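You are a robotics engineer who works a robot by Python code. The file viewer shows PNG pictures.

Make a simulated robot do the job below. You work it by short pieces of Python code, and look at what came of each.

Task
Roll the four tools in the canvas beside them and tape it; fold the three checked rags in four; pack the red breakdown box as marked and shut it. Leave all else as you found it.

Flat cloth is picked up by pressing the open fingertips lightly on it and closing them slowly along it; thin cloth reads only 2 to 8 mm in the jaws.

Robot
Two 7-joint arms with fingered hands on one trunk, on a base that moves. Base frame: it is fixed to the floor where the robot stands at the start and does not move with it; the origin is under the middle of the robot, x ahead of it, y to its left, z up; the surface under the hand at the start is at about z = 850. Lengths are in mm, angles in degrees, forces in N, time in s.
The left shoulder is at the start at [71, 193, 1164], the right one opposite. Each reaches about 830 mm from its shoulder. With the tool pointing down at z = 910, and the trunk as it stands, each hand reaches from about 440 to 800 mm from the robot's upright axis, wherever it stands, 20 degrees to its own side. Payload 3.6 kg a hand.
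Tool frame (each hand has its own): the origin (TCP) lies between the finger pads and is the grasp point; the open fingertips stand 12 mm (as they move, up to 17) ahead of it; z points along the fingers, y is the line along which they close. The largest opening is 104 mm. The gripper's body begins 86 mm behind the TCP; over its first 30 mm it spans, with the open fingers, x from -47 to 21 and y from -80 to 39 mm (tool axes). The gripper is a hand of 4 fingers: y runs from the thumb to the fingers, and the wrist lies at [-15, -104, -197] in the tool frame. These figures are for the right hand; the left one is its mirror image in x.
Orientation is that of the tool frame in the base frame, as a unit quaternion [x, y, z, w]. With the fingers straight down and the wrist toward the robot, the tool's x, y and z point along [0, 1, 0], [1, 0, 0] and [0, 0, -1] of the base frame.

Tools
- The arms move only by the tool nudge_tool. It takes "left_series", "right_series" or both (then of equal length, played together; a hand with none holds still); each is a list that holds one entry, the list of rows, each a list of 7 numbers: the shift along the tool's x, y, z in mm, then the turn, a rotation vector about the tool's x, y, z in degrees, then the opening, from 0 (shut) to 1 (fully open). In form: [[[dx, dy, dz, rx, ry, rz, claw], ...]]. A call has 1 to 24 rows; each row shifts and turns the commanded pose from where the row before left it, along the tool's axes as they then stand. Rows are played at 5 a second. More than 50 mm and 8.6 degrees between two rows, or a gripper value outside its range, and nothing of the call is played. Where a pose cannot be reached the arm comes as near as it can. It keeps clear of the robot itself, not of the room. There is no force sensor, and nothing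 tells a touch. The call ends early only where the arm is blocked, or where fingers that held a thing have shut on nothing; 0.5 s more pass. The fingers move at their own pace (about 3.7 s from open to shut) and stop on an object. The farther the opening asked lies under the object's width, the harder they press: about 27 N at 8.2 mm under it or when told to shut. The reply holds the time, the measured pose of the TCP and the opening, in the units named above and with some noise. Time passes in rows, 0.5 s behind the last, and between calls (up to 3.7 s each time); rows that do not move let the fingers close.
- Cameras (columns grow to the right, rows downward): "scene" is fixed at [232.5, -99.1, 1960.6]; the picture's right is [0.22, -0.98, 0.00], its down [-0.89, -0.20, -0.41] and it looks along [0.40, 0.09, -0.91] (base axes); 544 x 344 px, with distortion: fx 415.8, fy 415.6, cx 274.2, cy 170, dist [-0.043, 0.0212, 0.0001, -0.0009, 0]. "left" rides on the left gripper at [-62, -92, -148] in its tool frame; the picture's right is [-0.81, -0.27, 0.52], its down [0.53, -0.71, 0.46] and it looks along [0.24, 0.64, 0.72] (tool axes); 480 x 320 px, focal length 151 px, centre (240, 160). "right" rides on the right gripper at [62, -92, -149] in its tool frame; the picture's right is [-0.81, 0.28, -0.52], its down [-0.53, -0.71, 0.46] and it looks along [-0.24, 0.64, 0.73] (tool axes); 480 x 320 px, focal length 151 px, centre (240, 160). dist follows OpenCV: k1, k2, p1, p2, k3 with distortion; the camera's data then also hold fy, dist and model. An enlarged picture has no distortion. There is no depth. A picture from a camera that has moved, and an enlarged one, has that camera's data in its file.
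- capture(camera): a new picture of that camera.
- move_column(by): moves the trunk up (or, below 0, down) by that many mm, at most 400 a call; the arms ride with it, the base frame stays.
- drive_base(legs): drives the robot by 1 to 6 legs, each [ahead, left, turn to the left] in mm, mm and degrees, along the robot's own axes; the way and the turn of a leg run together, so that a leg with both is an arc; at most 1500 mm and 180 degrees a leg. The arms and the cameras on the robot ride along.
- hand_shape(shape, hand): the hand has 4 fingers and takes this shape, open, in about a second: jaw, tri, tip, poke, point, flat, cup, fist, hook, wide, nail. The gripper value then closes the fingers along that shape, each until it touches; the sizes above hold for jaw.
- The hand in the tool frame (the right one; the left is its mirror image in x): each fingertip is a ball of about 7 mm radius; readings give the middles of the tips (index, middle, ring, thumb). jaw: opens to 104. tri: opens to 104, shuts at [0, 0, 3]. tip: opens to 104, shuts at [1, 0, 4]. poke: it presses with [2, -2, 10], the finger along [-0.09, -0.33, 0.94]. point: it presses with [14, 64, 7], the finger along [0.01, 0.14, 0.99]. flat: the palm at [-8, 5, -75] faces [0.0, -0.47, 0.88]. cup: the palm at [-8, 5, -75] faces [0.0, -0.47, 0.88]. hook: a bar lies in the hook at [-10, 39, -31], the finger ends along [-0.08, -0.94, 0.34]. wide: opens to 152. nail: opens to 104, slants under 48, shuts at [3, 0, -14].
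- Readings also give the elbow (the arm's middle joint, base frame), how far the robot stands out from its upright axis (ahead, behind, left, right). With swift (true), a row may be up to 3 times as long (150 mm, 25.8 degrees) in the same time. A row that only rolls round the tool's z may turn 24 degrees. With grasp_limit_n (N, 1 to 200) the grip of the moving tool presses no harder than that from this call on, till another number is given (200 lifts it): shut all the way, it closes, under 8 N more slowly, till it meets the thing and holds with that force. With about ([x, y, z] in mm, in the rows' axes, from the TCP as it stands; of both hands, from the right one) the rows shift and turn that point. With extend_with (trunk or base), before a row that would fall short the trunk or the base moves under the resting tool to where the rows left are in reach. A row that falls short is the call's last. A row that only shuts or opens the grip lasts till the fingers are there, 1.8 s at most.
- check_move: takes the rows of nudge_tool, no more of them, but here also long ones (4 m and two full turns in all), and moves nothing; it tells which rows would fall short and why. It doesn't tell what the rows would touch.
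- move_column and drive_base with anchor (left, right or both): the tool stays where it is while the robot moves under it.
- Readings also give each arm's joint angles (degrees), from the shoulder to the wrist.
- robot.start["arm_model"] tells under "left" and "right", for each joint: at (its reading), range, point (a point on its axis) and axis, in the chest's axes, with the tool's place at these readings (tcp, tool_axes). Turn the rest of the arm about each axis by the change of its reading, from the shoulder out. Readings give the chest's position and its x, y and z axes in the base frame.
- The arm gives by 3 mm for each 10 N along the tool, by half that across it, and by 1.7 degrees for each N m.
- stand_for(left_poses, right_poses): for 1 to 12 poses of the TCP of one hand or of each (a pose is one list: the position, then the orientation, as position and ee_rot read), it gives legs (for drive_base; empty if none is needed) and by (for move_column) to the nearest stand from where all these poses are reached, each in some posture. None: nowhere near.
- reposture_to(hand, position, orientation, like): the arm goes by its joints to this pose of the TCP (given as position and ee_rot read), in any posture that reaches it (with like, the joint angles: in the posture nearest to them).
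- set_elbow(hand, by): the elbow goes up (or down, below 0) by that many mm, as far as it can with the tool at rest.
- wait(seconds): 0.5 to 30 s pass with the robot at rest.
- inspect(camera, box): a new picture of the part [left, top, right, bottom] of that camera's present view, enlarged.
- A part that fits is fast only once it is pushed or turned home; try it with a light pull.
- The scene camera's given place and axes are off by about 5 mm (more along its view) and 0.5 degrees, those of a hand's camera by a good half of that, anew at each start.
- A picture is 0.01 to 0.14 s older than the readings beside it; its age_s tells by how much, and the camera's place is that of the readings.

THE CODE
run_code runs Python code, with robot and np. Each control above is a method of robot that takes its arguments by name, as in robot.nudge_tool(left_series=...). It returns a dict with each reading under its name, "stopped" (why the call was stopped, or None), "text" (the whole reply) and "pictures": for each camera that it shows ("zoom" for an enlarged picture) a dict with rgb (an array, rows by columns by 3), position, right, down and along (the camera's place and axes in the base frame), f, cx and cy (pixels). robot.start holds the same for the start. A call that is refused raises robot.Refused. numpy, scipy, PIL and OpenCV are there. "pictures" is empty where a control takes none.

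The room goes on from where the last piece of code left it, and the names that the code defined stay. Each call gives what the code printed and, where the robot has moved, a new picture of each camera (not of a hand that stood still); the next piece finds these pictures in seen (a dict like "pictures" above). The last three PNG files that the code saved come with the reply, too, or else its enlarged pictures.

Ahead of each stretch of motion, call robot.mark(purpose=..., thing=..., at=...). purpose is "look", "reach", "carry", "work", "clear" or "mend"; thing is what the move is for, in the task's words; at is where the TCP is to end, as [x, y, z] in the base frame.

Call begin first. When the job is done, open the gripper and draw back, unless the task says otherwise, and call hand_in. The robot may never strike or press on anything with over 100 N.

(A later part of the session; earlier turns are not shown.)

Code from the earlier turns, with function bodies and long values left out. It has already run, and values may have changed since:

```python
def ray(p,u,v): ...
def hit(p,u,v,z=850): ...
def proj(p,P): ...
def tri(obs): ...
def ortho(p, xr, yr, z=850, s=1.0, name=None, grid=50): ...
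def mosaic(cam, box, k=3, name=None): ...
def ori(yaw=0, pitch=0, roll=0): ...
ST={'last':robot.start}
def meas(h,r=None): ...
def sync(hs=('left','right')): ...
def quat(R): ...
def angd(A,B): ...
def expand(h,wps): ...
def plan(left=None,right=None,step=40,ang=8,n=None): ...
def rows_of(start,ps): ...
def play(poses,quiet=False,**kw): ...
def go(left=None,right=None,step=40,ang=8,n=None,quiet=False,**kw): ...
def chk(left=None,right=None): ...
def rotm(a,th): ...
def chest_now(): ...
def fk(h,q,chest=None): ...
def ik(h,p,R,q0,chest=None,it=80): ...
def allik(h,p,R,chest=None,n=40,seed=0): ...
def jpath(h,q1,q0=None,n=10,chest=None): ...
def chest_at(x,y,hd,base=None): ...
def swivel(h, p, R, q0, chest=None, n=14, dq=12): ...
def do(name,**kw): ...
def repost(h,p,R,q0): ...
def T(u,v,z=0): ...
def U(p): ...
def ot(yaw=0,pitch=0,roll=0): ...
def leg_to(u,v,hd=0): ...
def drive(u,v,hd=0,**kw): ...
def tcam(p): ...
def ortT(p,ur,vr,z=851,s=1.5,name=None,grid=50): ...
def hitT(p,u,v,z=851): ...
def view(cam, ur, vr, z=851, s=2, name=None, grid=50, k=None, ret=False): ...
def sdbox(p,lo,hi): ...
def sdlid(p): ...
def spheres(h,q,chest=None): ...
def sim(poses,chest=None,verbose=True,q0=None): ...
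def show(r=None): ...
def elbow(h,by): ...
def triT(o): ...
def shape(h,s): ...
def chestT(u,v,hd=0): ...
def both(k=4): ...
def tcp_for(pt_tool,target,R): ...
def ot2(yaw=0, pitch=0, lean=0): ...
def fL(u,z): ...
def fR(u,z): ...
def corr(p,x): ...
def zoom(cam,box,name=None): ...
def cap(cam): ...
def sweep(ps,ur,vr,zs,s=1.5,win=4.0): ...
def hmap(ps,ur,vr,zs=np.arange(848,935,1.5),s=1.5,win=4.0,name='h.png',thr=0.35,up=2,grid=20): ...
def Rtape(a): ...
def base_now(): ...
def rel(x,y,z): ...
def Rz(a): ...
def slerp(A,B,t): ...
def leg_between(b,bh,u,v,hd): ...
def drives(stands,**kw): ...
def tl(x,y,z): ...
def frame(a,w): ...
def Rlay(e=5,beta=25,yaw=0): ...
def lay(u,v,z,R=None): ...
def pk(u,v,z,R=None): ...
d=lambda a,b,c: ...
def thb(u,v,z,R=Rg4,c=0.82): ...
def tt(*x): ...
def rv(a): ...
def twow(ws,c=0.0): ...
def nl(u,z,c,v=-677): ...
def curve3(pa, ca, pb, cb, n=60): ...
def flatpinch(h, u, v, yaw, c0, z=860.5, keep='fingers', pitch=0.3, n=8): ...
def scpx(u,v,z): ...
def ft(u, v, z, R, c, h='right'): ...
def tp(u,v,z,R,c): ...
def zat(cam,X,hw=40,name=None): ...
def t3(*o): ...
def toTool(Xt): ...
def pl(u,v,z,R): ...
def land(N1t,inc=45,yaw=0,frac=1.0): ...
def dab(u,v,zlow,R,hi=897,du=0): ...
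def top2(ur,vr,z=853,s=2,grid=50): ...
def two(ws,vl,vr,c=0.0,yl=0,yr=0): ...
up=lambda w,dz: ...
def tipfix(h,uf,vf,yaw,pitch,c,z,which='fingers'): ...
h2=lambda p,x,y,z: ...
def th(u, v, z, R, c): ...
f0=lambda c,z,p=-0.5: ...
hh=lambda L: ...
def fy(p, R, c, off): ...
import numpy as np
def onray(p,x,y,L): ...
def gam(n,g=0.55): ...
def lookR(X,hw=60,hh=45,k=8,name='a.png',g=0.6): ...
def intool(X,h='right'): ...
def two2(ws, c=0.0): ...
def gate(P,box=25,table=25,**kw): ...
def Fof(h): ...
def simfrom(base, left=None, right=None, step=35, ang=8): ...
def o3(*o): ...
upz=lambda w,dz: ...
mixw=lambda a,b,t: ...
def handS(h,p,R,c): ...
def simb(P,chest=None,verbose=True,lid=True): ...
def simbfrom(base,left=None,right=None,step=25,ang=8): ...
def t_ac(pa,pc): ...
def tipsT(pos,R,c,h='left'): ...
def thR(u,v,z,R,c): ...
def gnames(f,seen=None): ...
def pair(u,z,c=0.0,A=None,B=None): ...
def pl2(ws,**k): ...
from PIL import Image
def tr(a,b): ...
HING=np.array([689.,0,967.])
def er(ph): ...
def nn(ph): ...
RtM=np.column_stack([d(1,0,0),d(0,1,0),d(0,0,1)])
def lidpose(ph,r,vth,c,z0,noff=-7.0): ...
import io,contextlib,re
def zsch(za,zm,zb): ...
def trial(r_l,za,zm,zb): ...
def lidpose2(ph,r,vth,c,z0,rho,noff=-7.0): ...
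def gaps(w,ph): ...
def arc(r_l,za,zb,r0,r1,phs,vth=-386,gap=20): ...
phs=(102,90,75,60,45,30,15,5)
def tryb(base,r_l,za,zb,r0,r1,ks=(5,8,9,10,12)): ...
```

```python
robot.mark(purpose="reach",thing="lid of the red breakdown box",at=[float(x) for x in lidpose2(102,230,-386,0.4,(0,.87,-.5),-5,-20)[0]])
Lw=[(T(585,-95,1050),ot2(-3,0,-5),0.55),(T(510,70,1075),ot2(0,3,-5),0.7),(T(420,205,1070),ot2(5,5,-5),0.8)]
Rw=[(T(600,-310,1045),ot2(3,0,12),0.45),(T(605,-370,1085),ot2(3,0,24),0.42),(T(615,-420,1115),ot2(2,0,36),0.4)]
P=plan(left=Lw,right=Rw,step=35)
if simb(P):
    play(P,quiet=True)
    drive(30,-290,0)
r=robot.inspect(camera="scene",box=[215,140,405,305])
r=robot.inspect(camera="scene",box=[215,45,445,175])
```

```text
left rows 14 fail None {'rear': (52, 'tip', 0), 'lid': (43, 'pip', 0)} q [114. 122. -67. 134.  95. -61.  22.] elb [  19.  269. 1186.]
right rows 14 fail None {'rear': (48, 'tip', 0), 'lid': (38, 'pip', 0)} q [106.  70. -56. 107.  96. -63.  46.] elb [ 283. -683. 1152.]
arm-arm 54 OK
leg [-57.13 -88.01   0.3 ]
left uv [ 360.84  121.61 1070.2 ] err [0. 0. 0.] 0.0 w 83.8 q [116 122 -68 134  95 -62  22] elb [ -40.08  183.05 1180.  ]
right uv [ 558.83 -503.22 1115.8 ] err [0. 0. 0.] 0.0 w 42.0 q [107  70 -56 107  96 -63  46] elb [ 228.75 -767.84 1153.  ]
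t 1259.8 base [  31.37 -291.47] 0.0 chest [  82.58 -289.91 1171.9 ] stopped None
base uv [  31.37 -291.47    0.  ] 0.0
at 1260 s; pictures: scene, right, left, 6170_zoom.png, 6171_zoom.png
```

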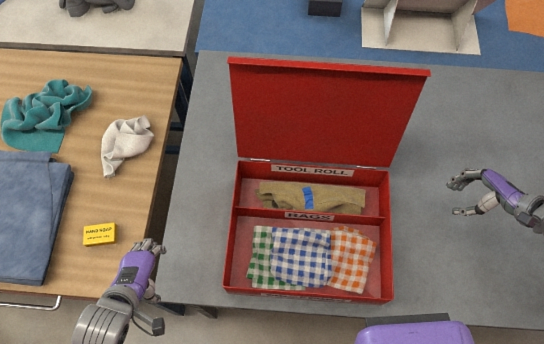

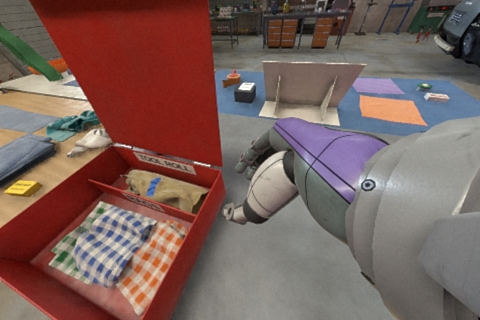

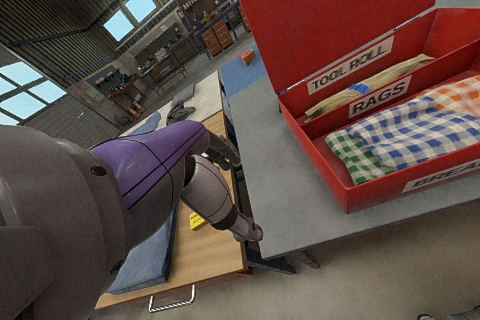

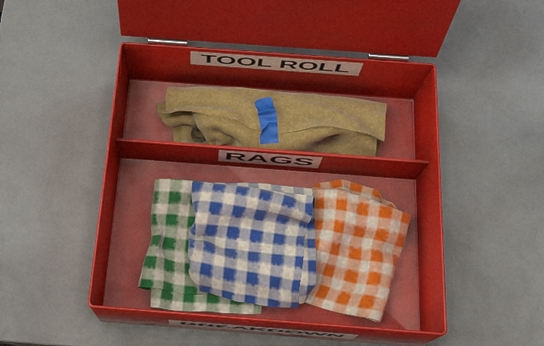

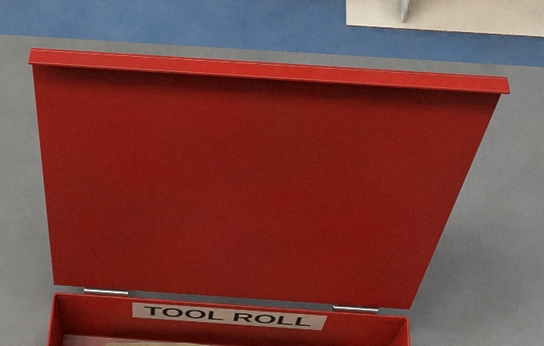

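```python
mosaic('right',[40,150,220,320],k=6,name='a.png'); gam('a.png',0.8)
mosaic('left',[290,40,480,190],k=6,name='b.png'); gam('b.png',0.7)
mosaic('scene',[235,165,390,300],k=6,name='c.png')
```

```text
at 1260 s; pictures: a.png, b.png, c.png
```

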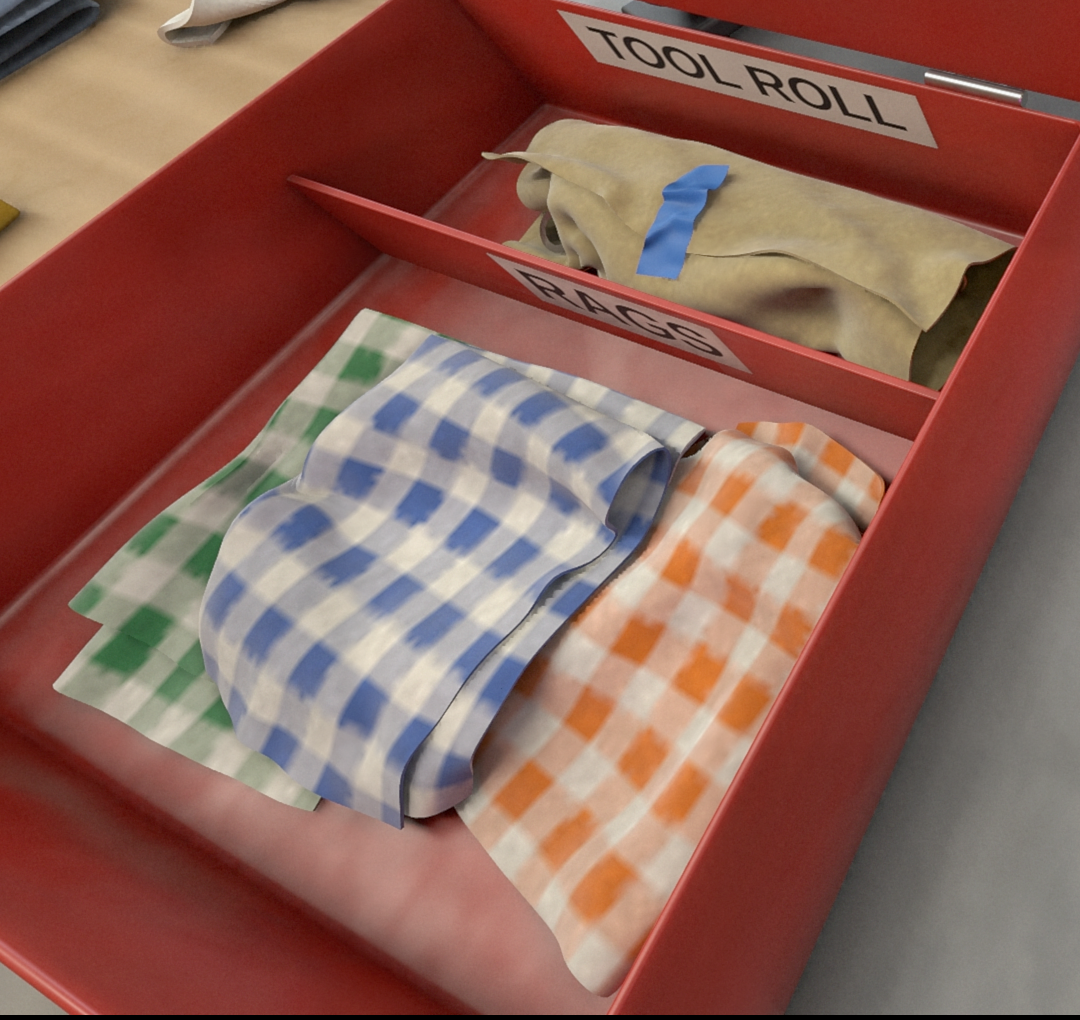

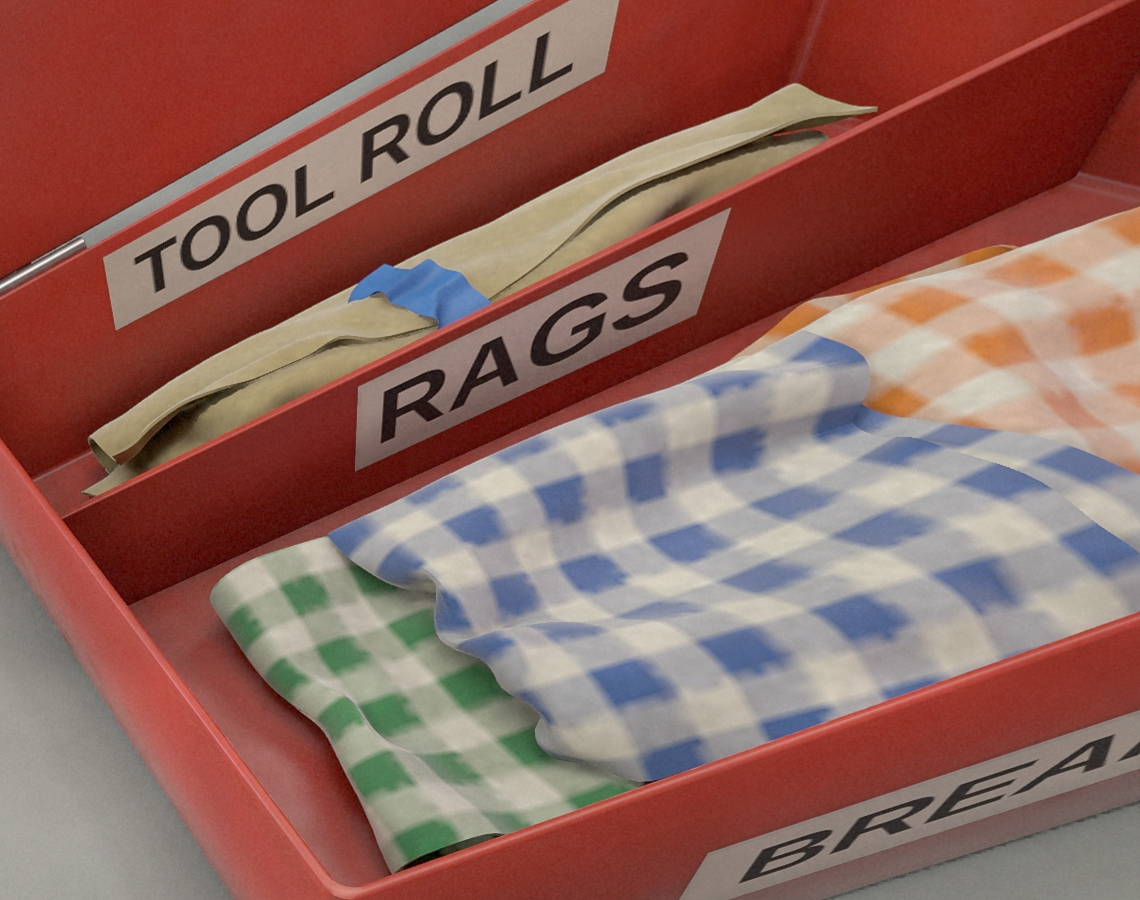

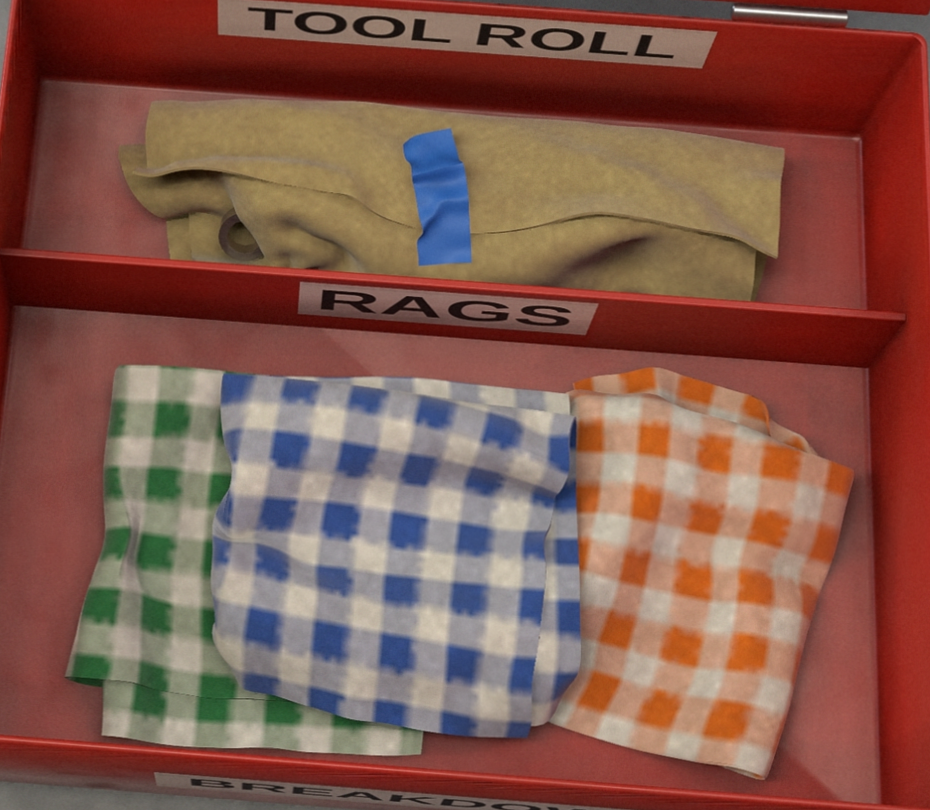

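```python
pr1=robot.inspect(camera="right",box=[180,135,255,185])['pictures']['zoom']
pr2=robot.inspect(camera="right",box=[150,0,270,80])['pictures']['zoom']
ps1=robot.inspect(camera="scene",box=[350,60,450,180])['pictures']['zoom']
```

```text
at 1260 s; pictures: 6203_zoom.png, 6204_zoom.png, 6205_zoom.png
```

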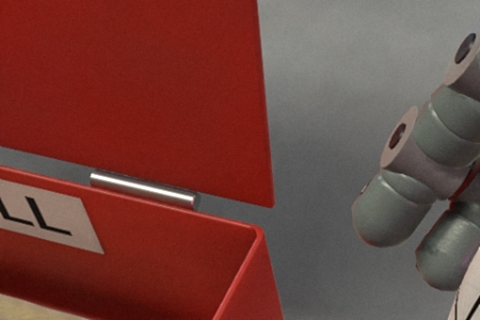

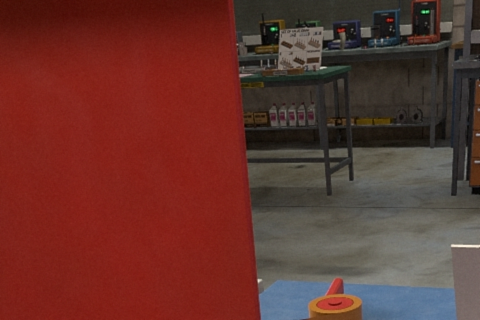

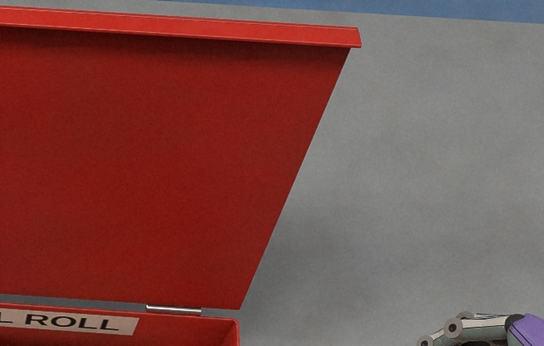

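```python
print('corner',triT([(pr1,273,208),(ps1,241,309)]))
print('hingeR',triT([(pr1,195,201),(ps1,201,311)]),'hingeL',triT([(pr1,91,180),(ps1,146,307)]))
print('rimcorner',triT([(pr1,261,229),(ps1,237,320)]))
def rayT(p,x,y):
    dr=np.array(p['right'])*(x-p['cx'])/p['f']+np.array(p['down'])*(y-p['cy'])/p['f']+np.array(p['along'])
    o=np.array(p['position']); return U(o),U(o+dr)-U(o)
# plane through scene camera and the edge
o,a1=rayT(ps1,241,309); _,a2=rayT(ps1,351,47); nrm=np.cross(a1,a2)
for p_,x,y in [(pr1,257,0),(pr2,260,320),(pr2,247,160),(pr2,234,0)]:
    o2,dd=rayT(p_,x,y); t=((o-o2)@nrm)/(dd@nrm); X=o2+t*dd; print(np.round(X,1))
for x,y in [(351,47),(360,29),(361,47)]:
    o2,dd=rayT(ps1,x,y); t=(-403-o2[1])/dd[1]; print('top',np.round(o2+t*dd,1))
```

```text
corner (array([ 693.62, -402.65,  971.11]), array([0.2, 0.2]))
hingeR (array([ 691.15, -366.96,  966.93]), array([0.4, 0.4])) hingeL (array([ 691.33, -316.33,  965.94]), array([0.2, 0.2]))
rimcorner (array([ 684.9 , -399.98,  966.29]), array([0.6, 0.6]))
[ 712.  -403.1 1064.4]
[ 731.4 -402.8 1174.3]
[ 742.3 -403.  1230.3]
[ 750.8 -403.2 1274. ]
top [ 751.9 -403.  1282.6]
top [ 753.  -403.  1301.1]
top [ 738.9 -403.  1299.7]
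at 1260 s; pictures: none, as the robot has not moved
```

```python
HING=np.array([691.,0,966.7])
za=(0,.87,-.5); zb=(0,.9,-.44)
pre=lidpose2(100.7,230,-440,0.4,za,-5,-27); ins=lidpose2(100.7,230,-386,0.4,za,-5,-27)
print(gaps(pre,100.7),gaps(ins,100.7))
robot.mark(purpose="reach",thing="lid of the red breakdown box",at=[float(x) for x in ins[0]])
P=plan(right=[(T(670,-480,1170),pre[1],0.4),pre],step=30)
ok=simb(P)
A_=arc(230,za,zb,-5,53,(99,94,88,82,76,70,64,58,52,46,40,34,28,22,17,13,10,7.5,6))
Pall=plan(right=[(T(670,-480,1170),pre[1],0.4),pre,ins]+A_,step=30); simb(Pall,lid=False)
if ok: play(P,quiet=True)
show()
r=robot.inspect(camera="scene",box=[370,70,490,180])
```

```text
(array([ 28.8,  30.1,  32. , -27. ]), array([-439., -447., -458., -440.])) (array([ 28.8,  30.1,  32. , -27. ]), array([-385., -393., -404., -386.]))
right rows 8 fail None {'lid': (36, 'tip', 7)} q [117.  36. -56.  54. 104. -63.  38.] elb [ 367. -646. 1174.]
arm-arm 536 OK
right rows 29 fail None {'right': (8, 'thip', 28)} q [ 38.  50. -17. 114. 135. -40. -43.] elb [ 163. -717.  964.]
arm-arm 523 OK
left uv [ 361.07  121.78 1069.8 ] err [ 0.23  0.17 -0.4 ] 0.0 w 83.8 q [116 122 -68 134  95 -62  22] elb [ -40.23  182.06 1180.  ]
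right uv [ 736.19 -443.27 1196.8 ] err [ 0.33  0.23 -0.03] 0.2 w 42.0 q [118  36 -55  53 103 -63  38] elb [ 367.65 -645.23 1174.  ]
t 1262.0 base [  31.13 -291.73] 0.0 chest [  82.82 -289.64 1172.  ] stopped None
at 1262 s; pictures: scene, right, 6207_zoom.png
```

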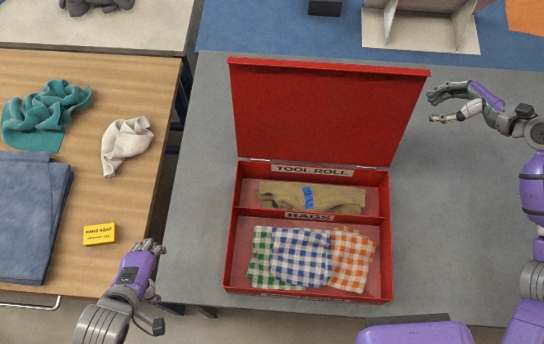

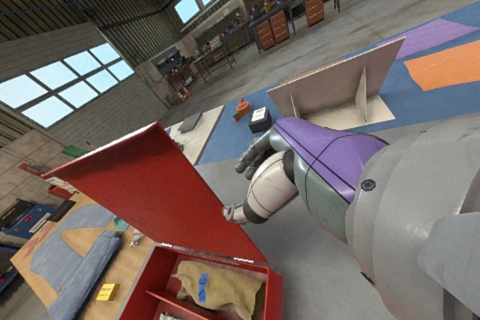

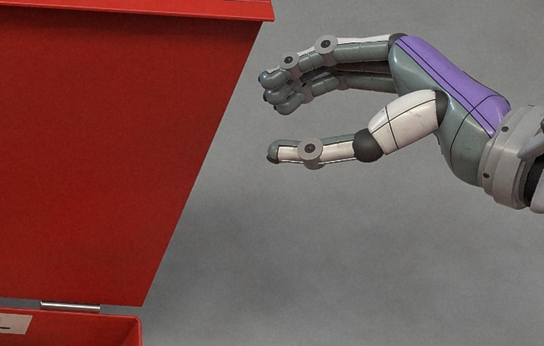

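```python
mosaic('right',[165,250,280,320],k=8,name='a.png'); gam('a.png',0.55)
```

```text
at 1262 s; pictures: a.png
```

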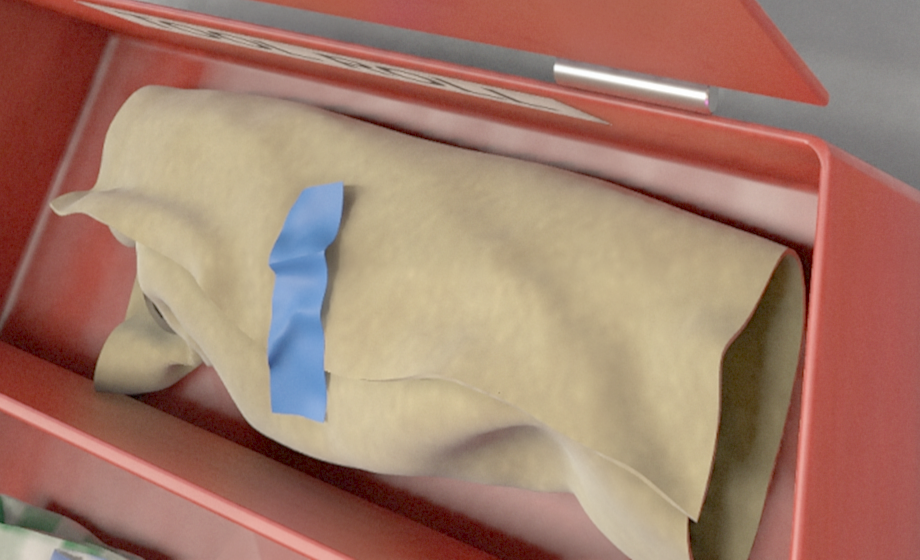

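```python
Rp=ot2(-80,0,-5)
tp=lambda z:(T(615,-197,z),Rp,0.03)
print(tipsT(tp(890)[0],Rp,0.03,'left').round(1).tolist())
Lw=[(T(470,-10,1070),ot2(-35,0,-5),0.4),(T(570,-140,1030),ot2(-70,0,-5),0.1),(T(612,-192,970),Rp,0.03),tp(930)]
P=plan(left=Lw+[tp(884)],step=35); print(simb(P))
robot.mark(purpose="reach",thing="tape on the tool roll",at=[float(x) for x in tp(890)[0]])
P=plan(left=Lw,step=35)
if simb(P): play(P,quiet=True)
show()
zl=robot.inspect(camera="left",box=[190,140,310,250])['pictures']['zoom']
zr=robot.inspect(camera="right",box=[170,255,250,320])['pictures']['zoom']
zs_=robot.inspect(camera="scene",box=[275,170,345,225])['pictures']['zoom']
```

```text
[[610.3, -206.5, 886.6], [626.9, -203.6, 885.1], [643.2, -201.7, 887.6], [613.1, -187.6, 887.0]]
left rows 18 fail None {'rear': (12, 'mcp', 17), 'left': (56, 'forearm', 17), 'div': (27, 'thb', 17), 'lid': (17, 'body', 17)} q [101.  31. -73.  66. 104. -70. -51.] elb [ 370.   42. 1084.]
arm-arm 307 OK
True
left rows 16 fail None {'rear': (16, 'pip', 15), 'div': (31, 'tip', 15), 'lid': (21, 'pip', 15)} q [105.  32. -72.  69. 105. -73. -48.] elb [ 373.   47. 1105.]
arm-arm 307 OK
left uv [ 615.32 -196.62  929.4 ] err [ 0.32  0.38 -0.6 ] 0.3 w 2.5 q [104  32 -71  68 105 -74 -48] elb [ 373.03   45.73 1104.  ]
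right uv [ 736.15 -443.57 1196.8 ] err [ 0.28 -0.06 -0.03] 0.2 w 42.0 q [117  36 -55  53 103 -63  38] elb [ 367.65 -645.23 1174.  ]
t 1265.7 base [  31.22 -291.75] 0.0 chest [  82.8  -289.74 1172.2 ] stopped None
at 1266 s; pictures: scene, left, 6216_zoom.png, 6217_zoom.png, 6218_zoom.png
```

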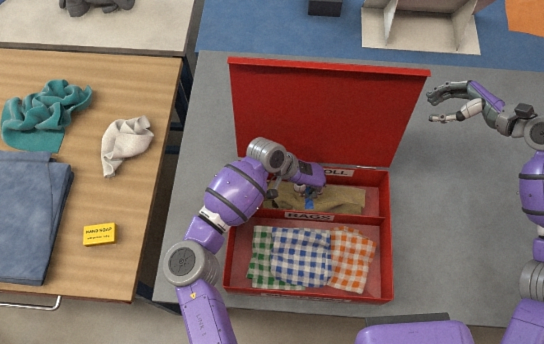

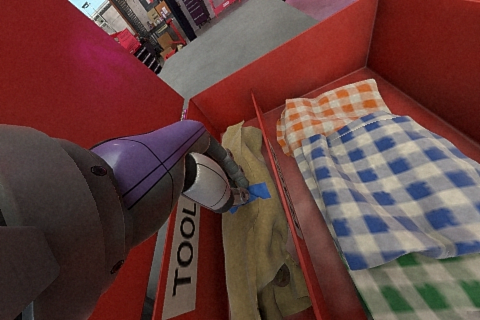

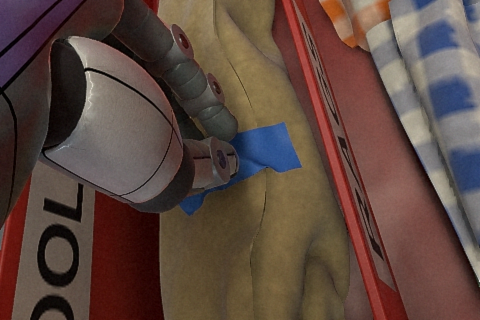

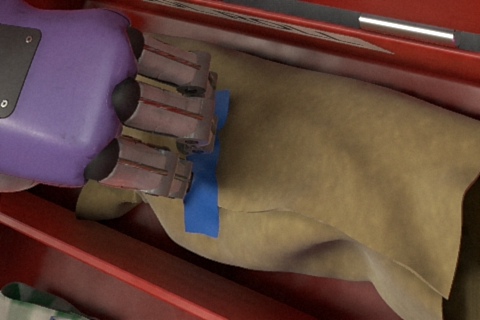

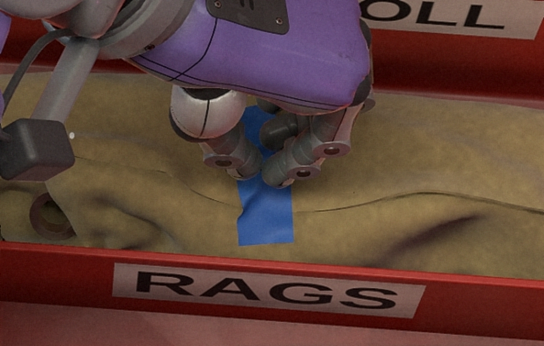

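```python
robot.mark(purpose="work",thing="tape on the tool roll",at=[float(x) for x in T(614,-194.5,890)])
tp=lambda z:(T(614,-194.5,z),Rp,0.03)
P=plan(left=[tp(918),tp(910),tp(903),tp(897)],step=12)
if simb(P): play(P,quiet=True)
show()
zl=robot.inspect(camera="left",box=[190,140,310,250])['pictures']['zoom']
zs_=robot.inspect(camera="scene",box=[275,170,345,225])['pictures']['zoom']
```

```text
left rows 5 fail None {'rear': (13, 'mcp', 4), 'div': (27, 'thb', 4), 'lid': (18, 'mcp', 4)} q [101.  32. -72.  67. 104. -71. -50.] elb [ 370.   45. 1088.]
arm-arm 327 OK
left uv [ 615.   -194.05  896.4 ] err [ 1.    0.45 -0.6 ] 0.3 w 4.2 q [101  32 -71  67 104 -72 -50] elb [ 369.92   45.19 1087.  ]
right uv [ 736.97 -443.49 1196.1 ] err [ 1.11  0.02 -0.73] 0.3 w 42.0 q [117  36 -55  53 103 -63  38] elb [ 367.65 -645.23 1174.  ]
t 1267.1 base [  31.34 -291.67] 0.0 chest [  83.53 -289.65 1172.  ] stopped None
at 1267 s; pictures: scene, left, 6221_zoom.png, 6222_zoom.png
```

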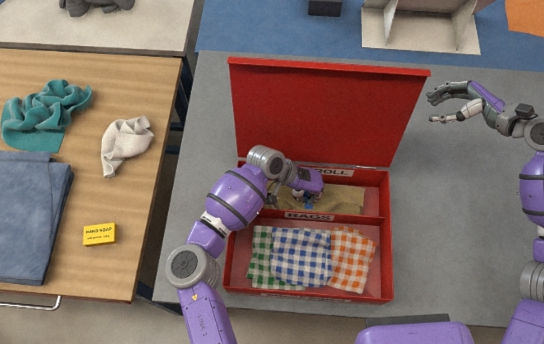

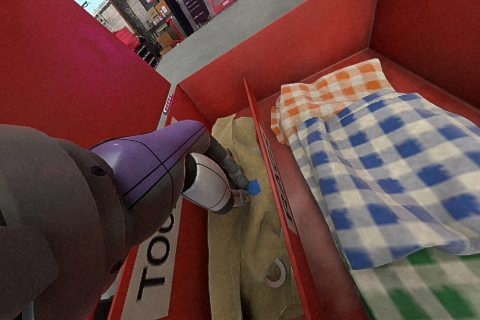

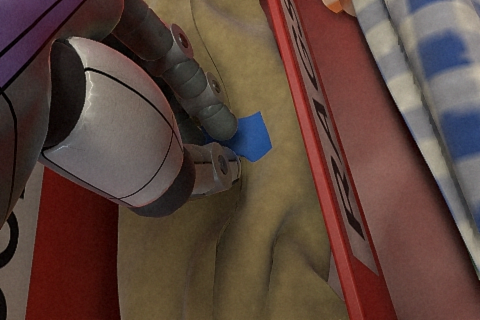

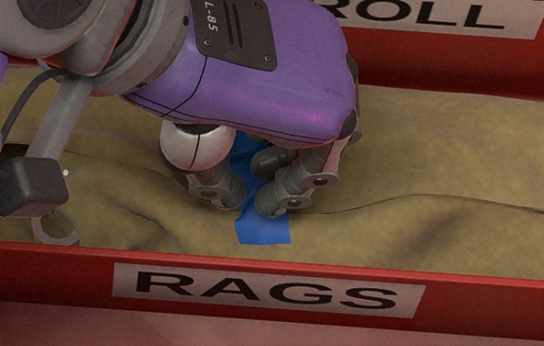

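```python
for z in (892,888,884.5):
    P=plan(left=[tp(z)],step=12)
    if not simb(P,verbose=False): break
    play(P,quiet=True)
    ez=ST['last']['left_position'][2]-z
    print(z,round(ez,1),ST['last']['left_fingertips'])
    if ez>0.8: break
show()
zl=robot.inspect(camera="left",box=[190,140,330,310])['pictures']['zoom']
zs_=robot.inspect(camera="scene",box=[255,170,345,225])['pictures']['zoom']
```

```text
892 1.1 [[-5.4, 8.2, 3.5], [11.9, 8.5, 4.3], [27.8, 9.3, -0.3], [-0.2, -9.4, 2.8]]
left uv [ 614.22 -194.53  893.1 ] err [ 0.22 -0.03  1.1 ] 0.3 w 4.2 q [100  32 -71  67 104 -71 -50] elb [ 368.78   44.35 1085.1 ]
right uv [ 735.84 -443.62 1196.9 ] err [-0.03 -0.12  0.07] 0.2 w 42.0 q [117  36 -55  53 103 -63  38] elb [ 367.65 -645.23 1174.  ]
t 1268.0 base [  31.13 -291.73] 0.0 chest [  82.49 -289.79 1172.2 ] stopped None
at 1268 s; pictures: scene, left, 6225_zoom.png, 6226_zoom.png
```

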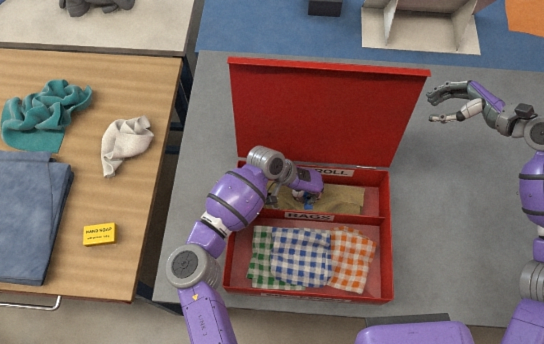

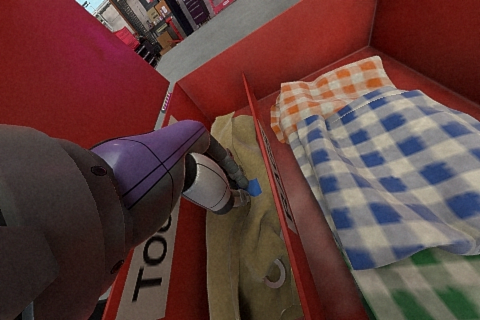

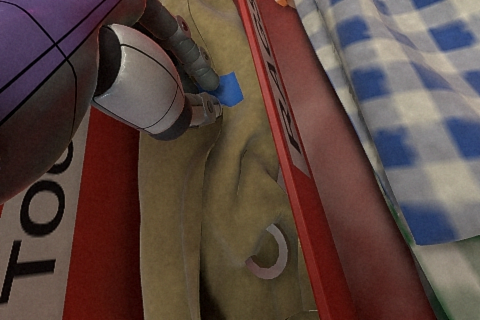

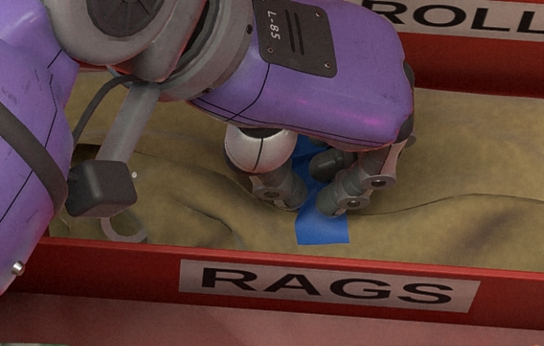

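```python
robot.mark(purpose="clear",thing="tape on the tool roll",at=[float(x) for x in T(600,-150,1010)])
P=plan(left=[tp(899),tp(909),tp(925),tp(955),(T(603,-170,1000),Rp,0.15)],step=25)
if simb(P): play(P,quiet=True)
show()
mosaic('left',[205,150,300,290],k=7,name='a.png'); gam('a.png',0.6)
mosaic('right',[165,250,280,320],k=8,name='b.png'); gam('b.png',0.55)
```

```text
left rows 8 fail None {'rear': (14, 'mcp', 0), 'div': (28, 'thb', 0), 'lid': (18, 'mcp', 0)} q [110.  37. -68.  73. 107. -81. -44.] elb [ 365.   68. 1133.]
arm-arm 313 OK
left uv [ 603.25 -169.41 1000.2 ] err [0.25 0.59 0.2 ] 0.4 w 17.0 q [111  37 -70  73 108 -80 -44] elb [ 364.46   69.28 1137.  ]
right uv [ 735.97 -443.44 1196.9 ] err [0.1  0.07 0.07] 0.2 w 42.0 q [117  36 -55  53 103 -63  38] elb [ 367.65 -645.23 1174.  ]
t 1270.1 base [  31.13 -291.73] 0.0 chest [  82.41 -289.68 1172.9 ] stopped None
at 1270 s; pictures: scene, left, a.png, b.png
```

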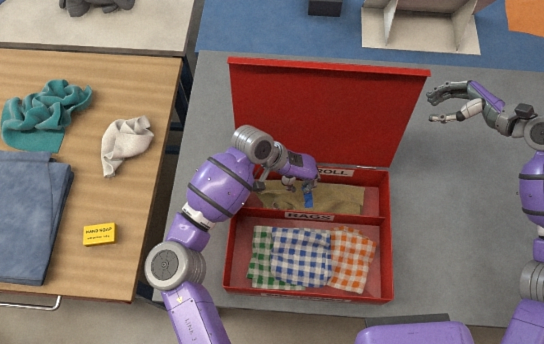

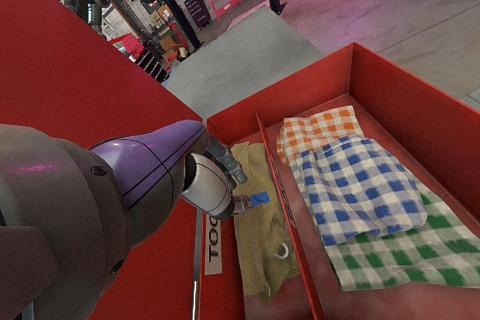

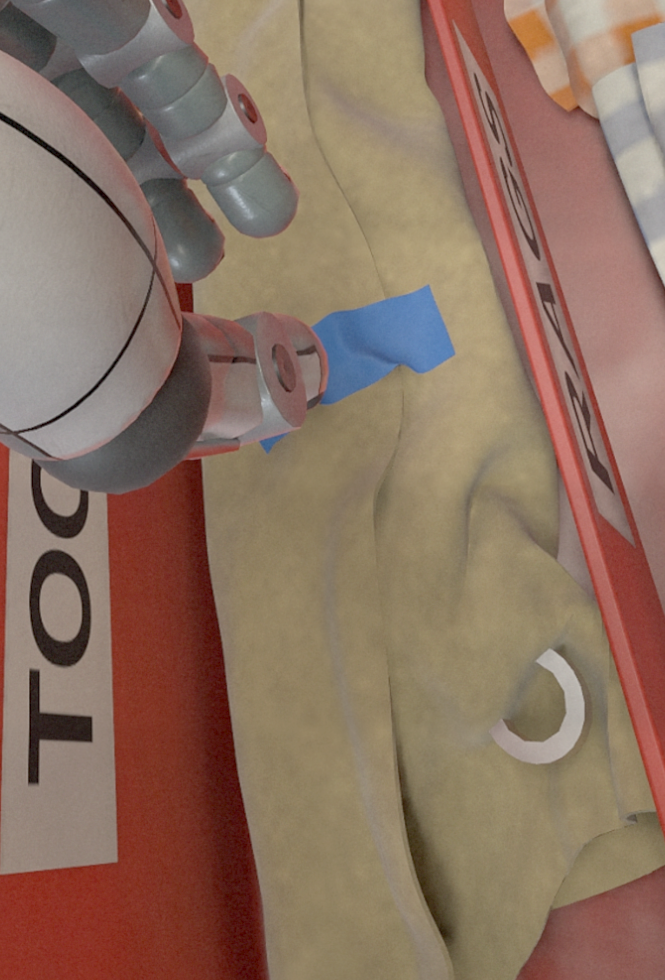

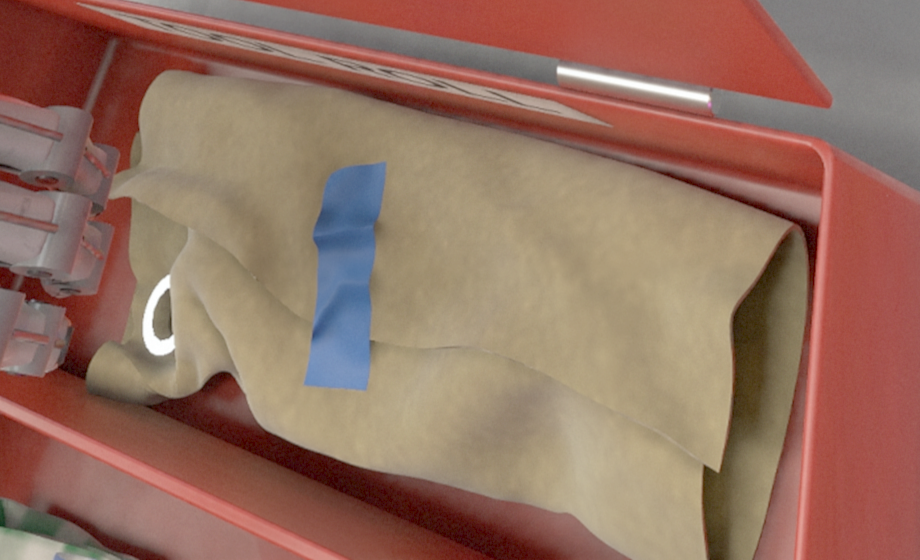

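```python
robot.mark(purpose="reach",thing="lid of the red breakdown box",at=[float(x) for x in ins[0]])
Lw=[(T(560,-90,1055),ot2(-62,0,-5),0.35),(T(470,40,1075),ot2(-35,3,-5),0.65),(T(375,130,1070),ot2(-8,5,-5),0.9)]
mid=lidpose2(100.7,230,-412,0.4,za,-5,-27)
Rw=[pre,mid,ins]
P=plan(left=Lw,right=Rw,step=35)
okL=simb(plan(left=Lw,step=35)); okR=simb(P,lid=False)
if okL and okR: play(P,quiet=True)
show()
r=robot.inspect(camera="scene",box=[370,70,490,180])
r=robot.inspect(camera="right",box=[180,110,330,240])
```

```text
left rows 13 fail None {'lid': (57, 'pip', 0)} q [112. 118. -67. 125. 107. -60.   1.] elb [ -22.  190. 1190.]
arm-arm 332 OK
left rows 13 fail None {} q [112. 118. -67. 125. 107. -60.   1.] elb [ -22.  190. 1190.]
right rows 13 fail None {} q [117.  33. -58.  59. 100. -58.  46.] elb [ 375. -632. 1172.]
arm-arm 332 OK
left uv [ 374.72  130.43 1070.1 ] err [-0.28  0.43  0.1 ] 0.5 w 94.5 q [113 118 -68 125 106 -60   1] elb [ -22.76  190.55 1186.  ]
right uv [ 736.2  -389.06 1196.1 ] err [ 0.34  0.44 -0.73] 0.3 w 42.0 q [117  33 -57  59  99 -59  46] elb [ 375.97 -630.31 1171.9 ]
t 1273.1 base [  31.13 -291.73] 0.0 chest [  82.39 -289.78 1173.1 ] stopped None
at 1273 s; pictures: scene, right, left, 6245_zoom.png, 6246_zoom.png
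```

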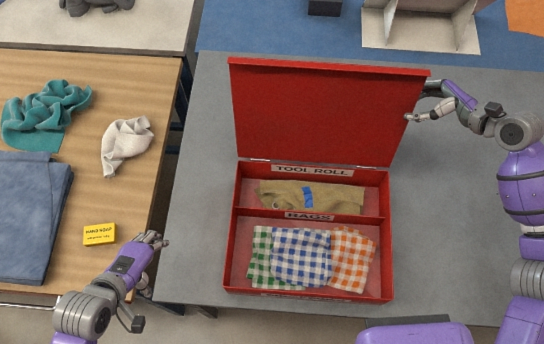

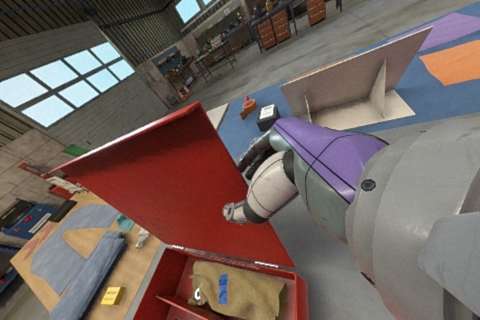

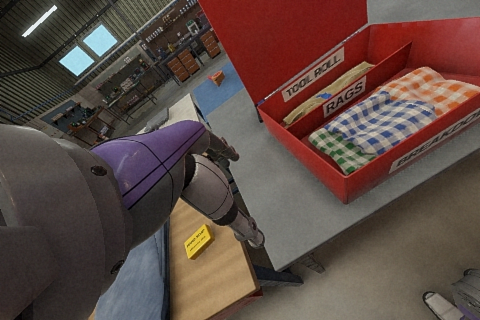

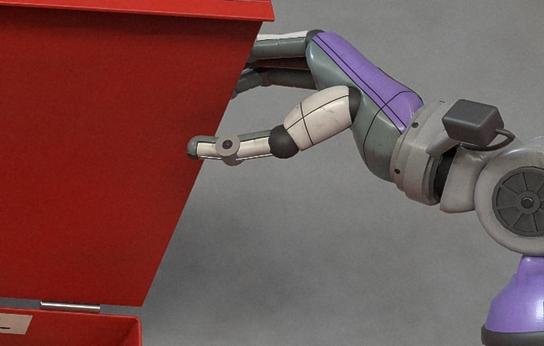

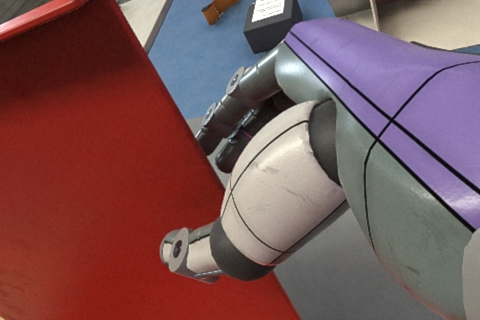

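```python
robot.mark(purpose="work",thing="lid of the red breakdown box",at=[float(x) for x in A_[-1][0]])
W=[lidpose2(100.7,230,-386,0.30,za,-5,-22),lidpose2(100.7,230,-386,0.21,za,-5,-17.5),lidpose2(100.7,230,-386,0.12,za,-5,-13)]+A_[:5]
P=plan(right=W,step=26)
if simb(P,lid=False): play(P,quiet=True,grasp_limit_n=9)
show(); print(ST['last']['right_fingertips'])
r=robot.inspect(camera="scene",box=[215,90,470,305])
```

```text
right rows 8 fail None {} q [104.  49. -51.  91. 101. -47.  45.] elb [ 318. -705. 1128.]
arm-arm 532 OK
left uv [ 374.6   130.35 1070.1 ] err [-0.4   0.35  0.1 ] 0.3 w 94.3 q [113 118 -68 124 107 -61   1] elb [ -21.77  190.4  1185.  ]
right uv [ 641.98 -386.14 1192.1 ] err [-0.59  1.12  0.25] 0.2 w 10.9 q [105  50 -52  91 101 -47  46] elb [ 318.23 -704.51 1129.  ]
t 1276.8 base [  31.13 -291.73] 0.0 chest [  82.51 -289.7  1172.  ] stopped None
[[6.7, 12.4, 3.1], [-10.9, 13.0, 4.2], [-27.0, 13.5, 0.0], [-0.6, -16.3, 2.6]]
at 1277 s; pictures: scene, right, 6249_zoom.png
```

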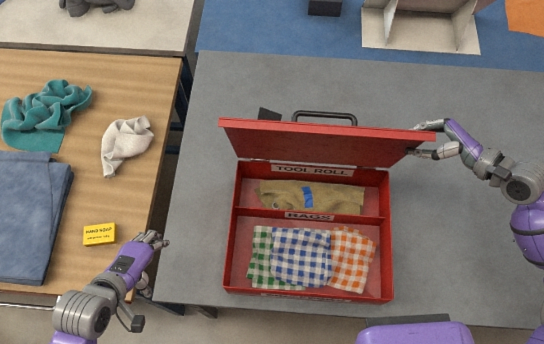

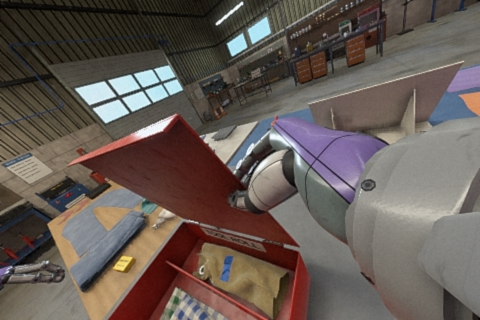

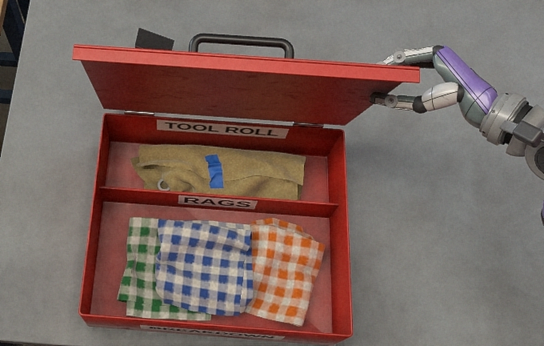

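```python
P=plan(right=A_[5:16],step=28)
if simb(P,lid=False): play(P,quiet=True)
show(); print(ST['last']['right_fingertips'])
r=robot.inspect(camera="scene",box=[215,130,490,320])
r=robot.inspect(camera="right",box=[150,110,330,250])
```

```text
right rows 11 fail None {'right': (36, 'thip', 10)} q [ 42.  55. -18. 117. 133. -35. -34.] elb [ 169. -731.  985.]
arm-arm 536 OK
left uv [ 374.69  130.24 1070.2 ] err [-0.31  0.24  0.2 ] 0.3 w 94.3 q [113 118 -68 124 107 -61   1] elb [ -21.77  190.4  1185.  ]
right uv [ 479.12 -380.93 1025.7 ] err [-0.19  0.58 -1.17] 0.3 w 26.7 q [ 41  54 -18 117 132 -35 -34] elb [ 167.83 -729.3   982.  ]
t 1279.5 base [  31.13 -291.73] 0.0 chest [  82.59 -289.81 1171.9 ] stopped None
[[6.1, 20.1, 3.7], [-11.4, 20.1, 3.4], [-27.3, 20.0, 0.5], [0.2, -22.8, 3.7]]
at 1279 s; pictures: scene, right, 6252_zoom.png, 6253_zoom.png
```

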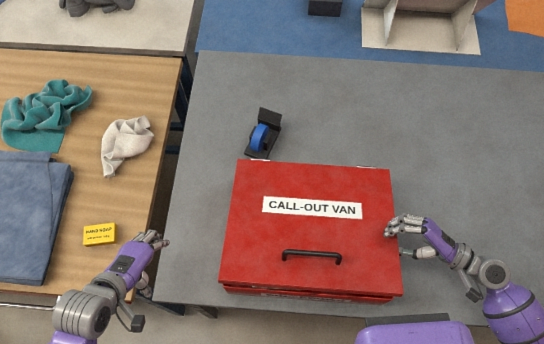

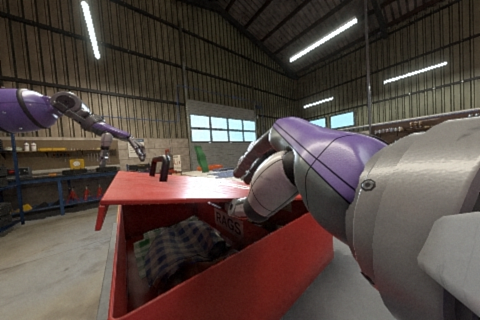

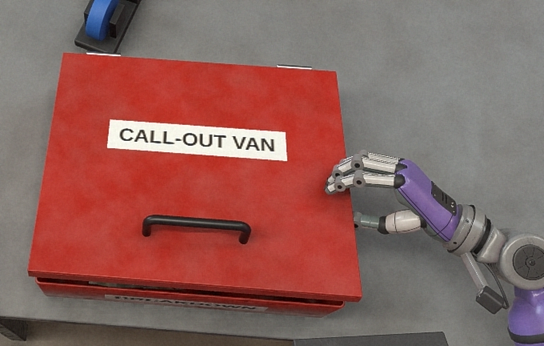

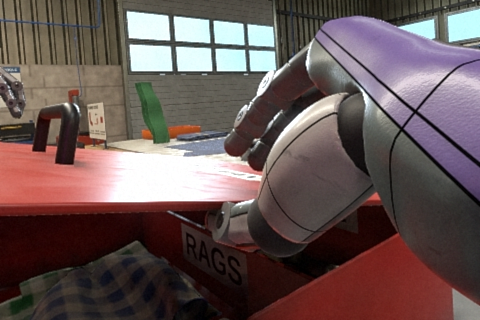

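```python
wE=A_[-1]; RE=wE[1]; cE=wE[2]
def thumbat(u,v,z,R_=RE,c=cE): return (T(u,v,z)-R_@np.array([0,-8-52*c,3-c]),R_,c)
print(tipsT(wE[0],RE,cE,'right').round(1).tolist())
u_=461.5
W=A_[16:]+[thumbat(u_,-394,983),thumbat(u_,-400,981),thumbat(u_,-404,979),thumbat(u_,-407,976.5),thumbat(u_,-409.5,974),thumbat(u_,-412,972),thumbat(u_,-416,971),thumbat(u_,-430,973)]
P=plan(right=W,step=28)
ok=simb(P,lid=False)
print(ok)
```

```text
[[483.7, -368.1, 1018.0], [497.2, -372.4, 1008.6], [510.7, -380.0, 1002.1], [461.5, -386.0, 983.8]]
right rows 11 fail None {'right': (0, 'th', 7)} q [ 34.  50.  -9. 109. 139. -48. -47.] elb [ 146. -720.  963.]
arm-arm 537 NOT OK
False
at 1279 s; pictures: none, as the robot has not moved
```

```python
W=A_[16:]+[thumbat(u_,-394,983.5),thumbat(u_,-400,982),thumbat(u_,-404,980.5),thumbat(u_,-407,979),thumbat(u_,-409.5,977.5),thumbat(u_,-412,976),thumbat(u_,-416,975),thumbat(u_,-432,976)]
P=plan(right=W,step=28)
s=io.StringIO()
with contextlib.redirect_stdout(s): ok=simb(P,lid=False)
print(s.getvalue())
cl=int(re.search(r"'right': \((-?\d+)",s.getvalue()).group(1))
if 'fail None' in s.getvalue() and cl>=3: play(P,quiet=True)
show(); print(ST['last']['right_fingertips'])
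r=robot.inspect(camera="scene",box=[215,130,490,320])
r=robot.inspect(camera="right",box=[60,130,330,300])
r=robot.inspect(camera="left",box=[260,30,480,220])
```

```text
right rows 11 fail None {'right': (3, 'th', 7)} q [ 34.  51.  -9. 109. 139. -48. -47.] elb [ 146. -721.  965.]
arm-arm 537 NOT OK

left uv [ 374.79  130.22 1070.  ] err [-0.21  0.22  0.  ] 0.3 w 94.3 q [113 118 -68 124 107 -61   1] elb [ -21.77  190.4  1184.  ]
right uv [ 475.93 -426.16  993.6 ] err [0.66 0.42 0.35] 0.3 w 27.3 q [ 34  51  -9 109 139 -48 -47] elb [ 146.83 -721.06  964.  ]
t 1282.2 base [  31.13 -291.73] 0.0 chest [  82.71 -289.72 1171.7 ] stopped None
[[5.2, 21.2, 3.7], [-11.3, 20.8, 4.8], [-28.6, 22.0, 1.6], [0.2, -22.8, 3.7]]
at 1282 s; pictures: scene, right, 6256_zoom.png, 6257_zoom.png, 6258_zoom.png
```

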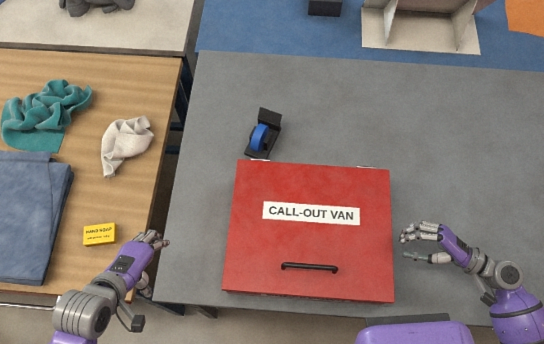

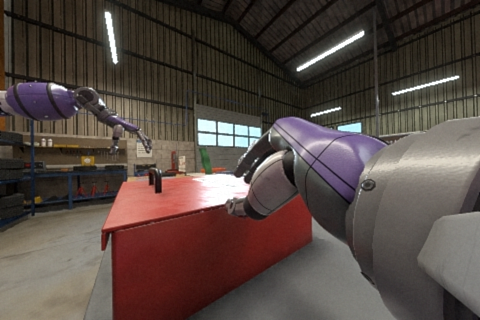

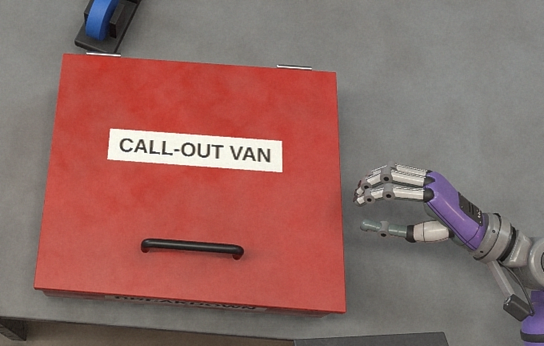

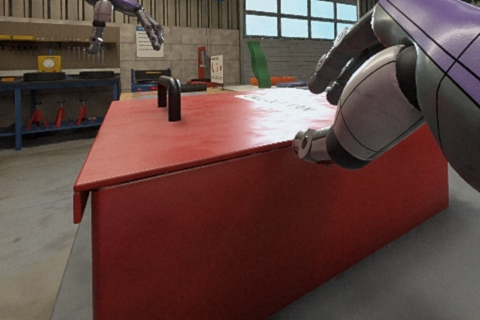

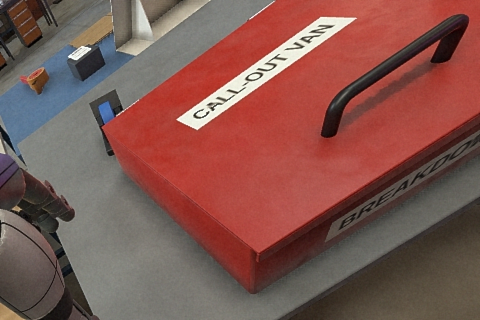

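```python
robot.mark(purpose="clear",thing="lid of the red breakdown box",at=[float(x) for x in T(450,-590,1080)])
from scipy.spatial.transform import Rotation as Rot_, Slerp as Sl_
Rf=ot2(25,15,25)
sl=Sl_([0,1],Rot_.from_matrix([RE,Rf]))
Rw=[(T(472,-470,1005),sl(0.15).as_matrix(),0.5),(T(462,-535,1045),sl(0.6).as_matrix(),0.85),(T(450,-590,1080),Rf,1.0)]
P=plan(right=Rw,step=25)
if simb(P,lid=False) and gate(P,box=10): play(P,quiet=True)
show()
c0=robot.start['pictures']['scene']['rgb']; c1=robot.capture(camera="scene")['pictures']['scene']['rgb']
Image.fromarray(np.vstack([c0,c1])).resize((1088,1376),Image.LANCZOS).save('a.png')
```

```text
right rows 9 fail None {'right': (44, 'tip', 0)} q [ -2.  78.  50. 116. 118. -62.  -4.] elb [  94. -792. 1115.]
arm-arm 565 OK
right rows 9 fail None {'box': (88, 'palm', 0), 'lid': (196, 'palm', 0), 'table': (97, 'forearm', 0)} q [ -1.93  77.96  49.93 115.69 118.07 -61.93  -4.09] elb [  94.19 -792.15 1115.39]
arm-arm 565 0
GATE True
left uv [ 374.79  130.22 1070.  ] err [-0.21  0.22  0.  ] 0.3 w 94.3 q [113 118 -68 124 107 -61   1] elb [ -21.77  190.4  1184.  ]
right uv [ 450.29 -589.66 1079.9 ] err [ 0.29  0.34 -0.1 ] 0.3 w 95.5 q [  1  78  47 116 118 -63  -4] elb [  96.75 -791.37 1111.  ]
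t 1284.6 base [  31.13 -291.73] 0.0 chest [  82.8  -289.74 1171.6 ] stopped None
at 1285 s; pictures: scene, right, a.png
```

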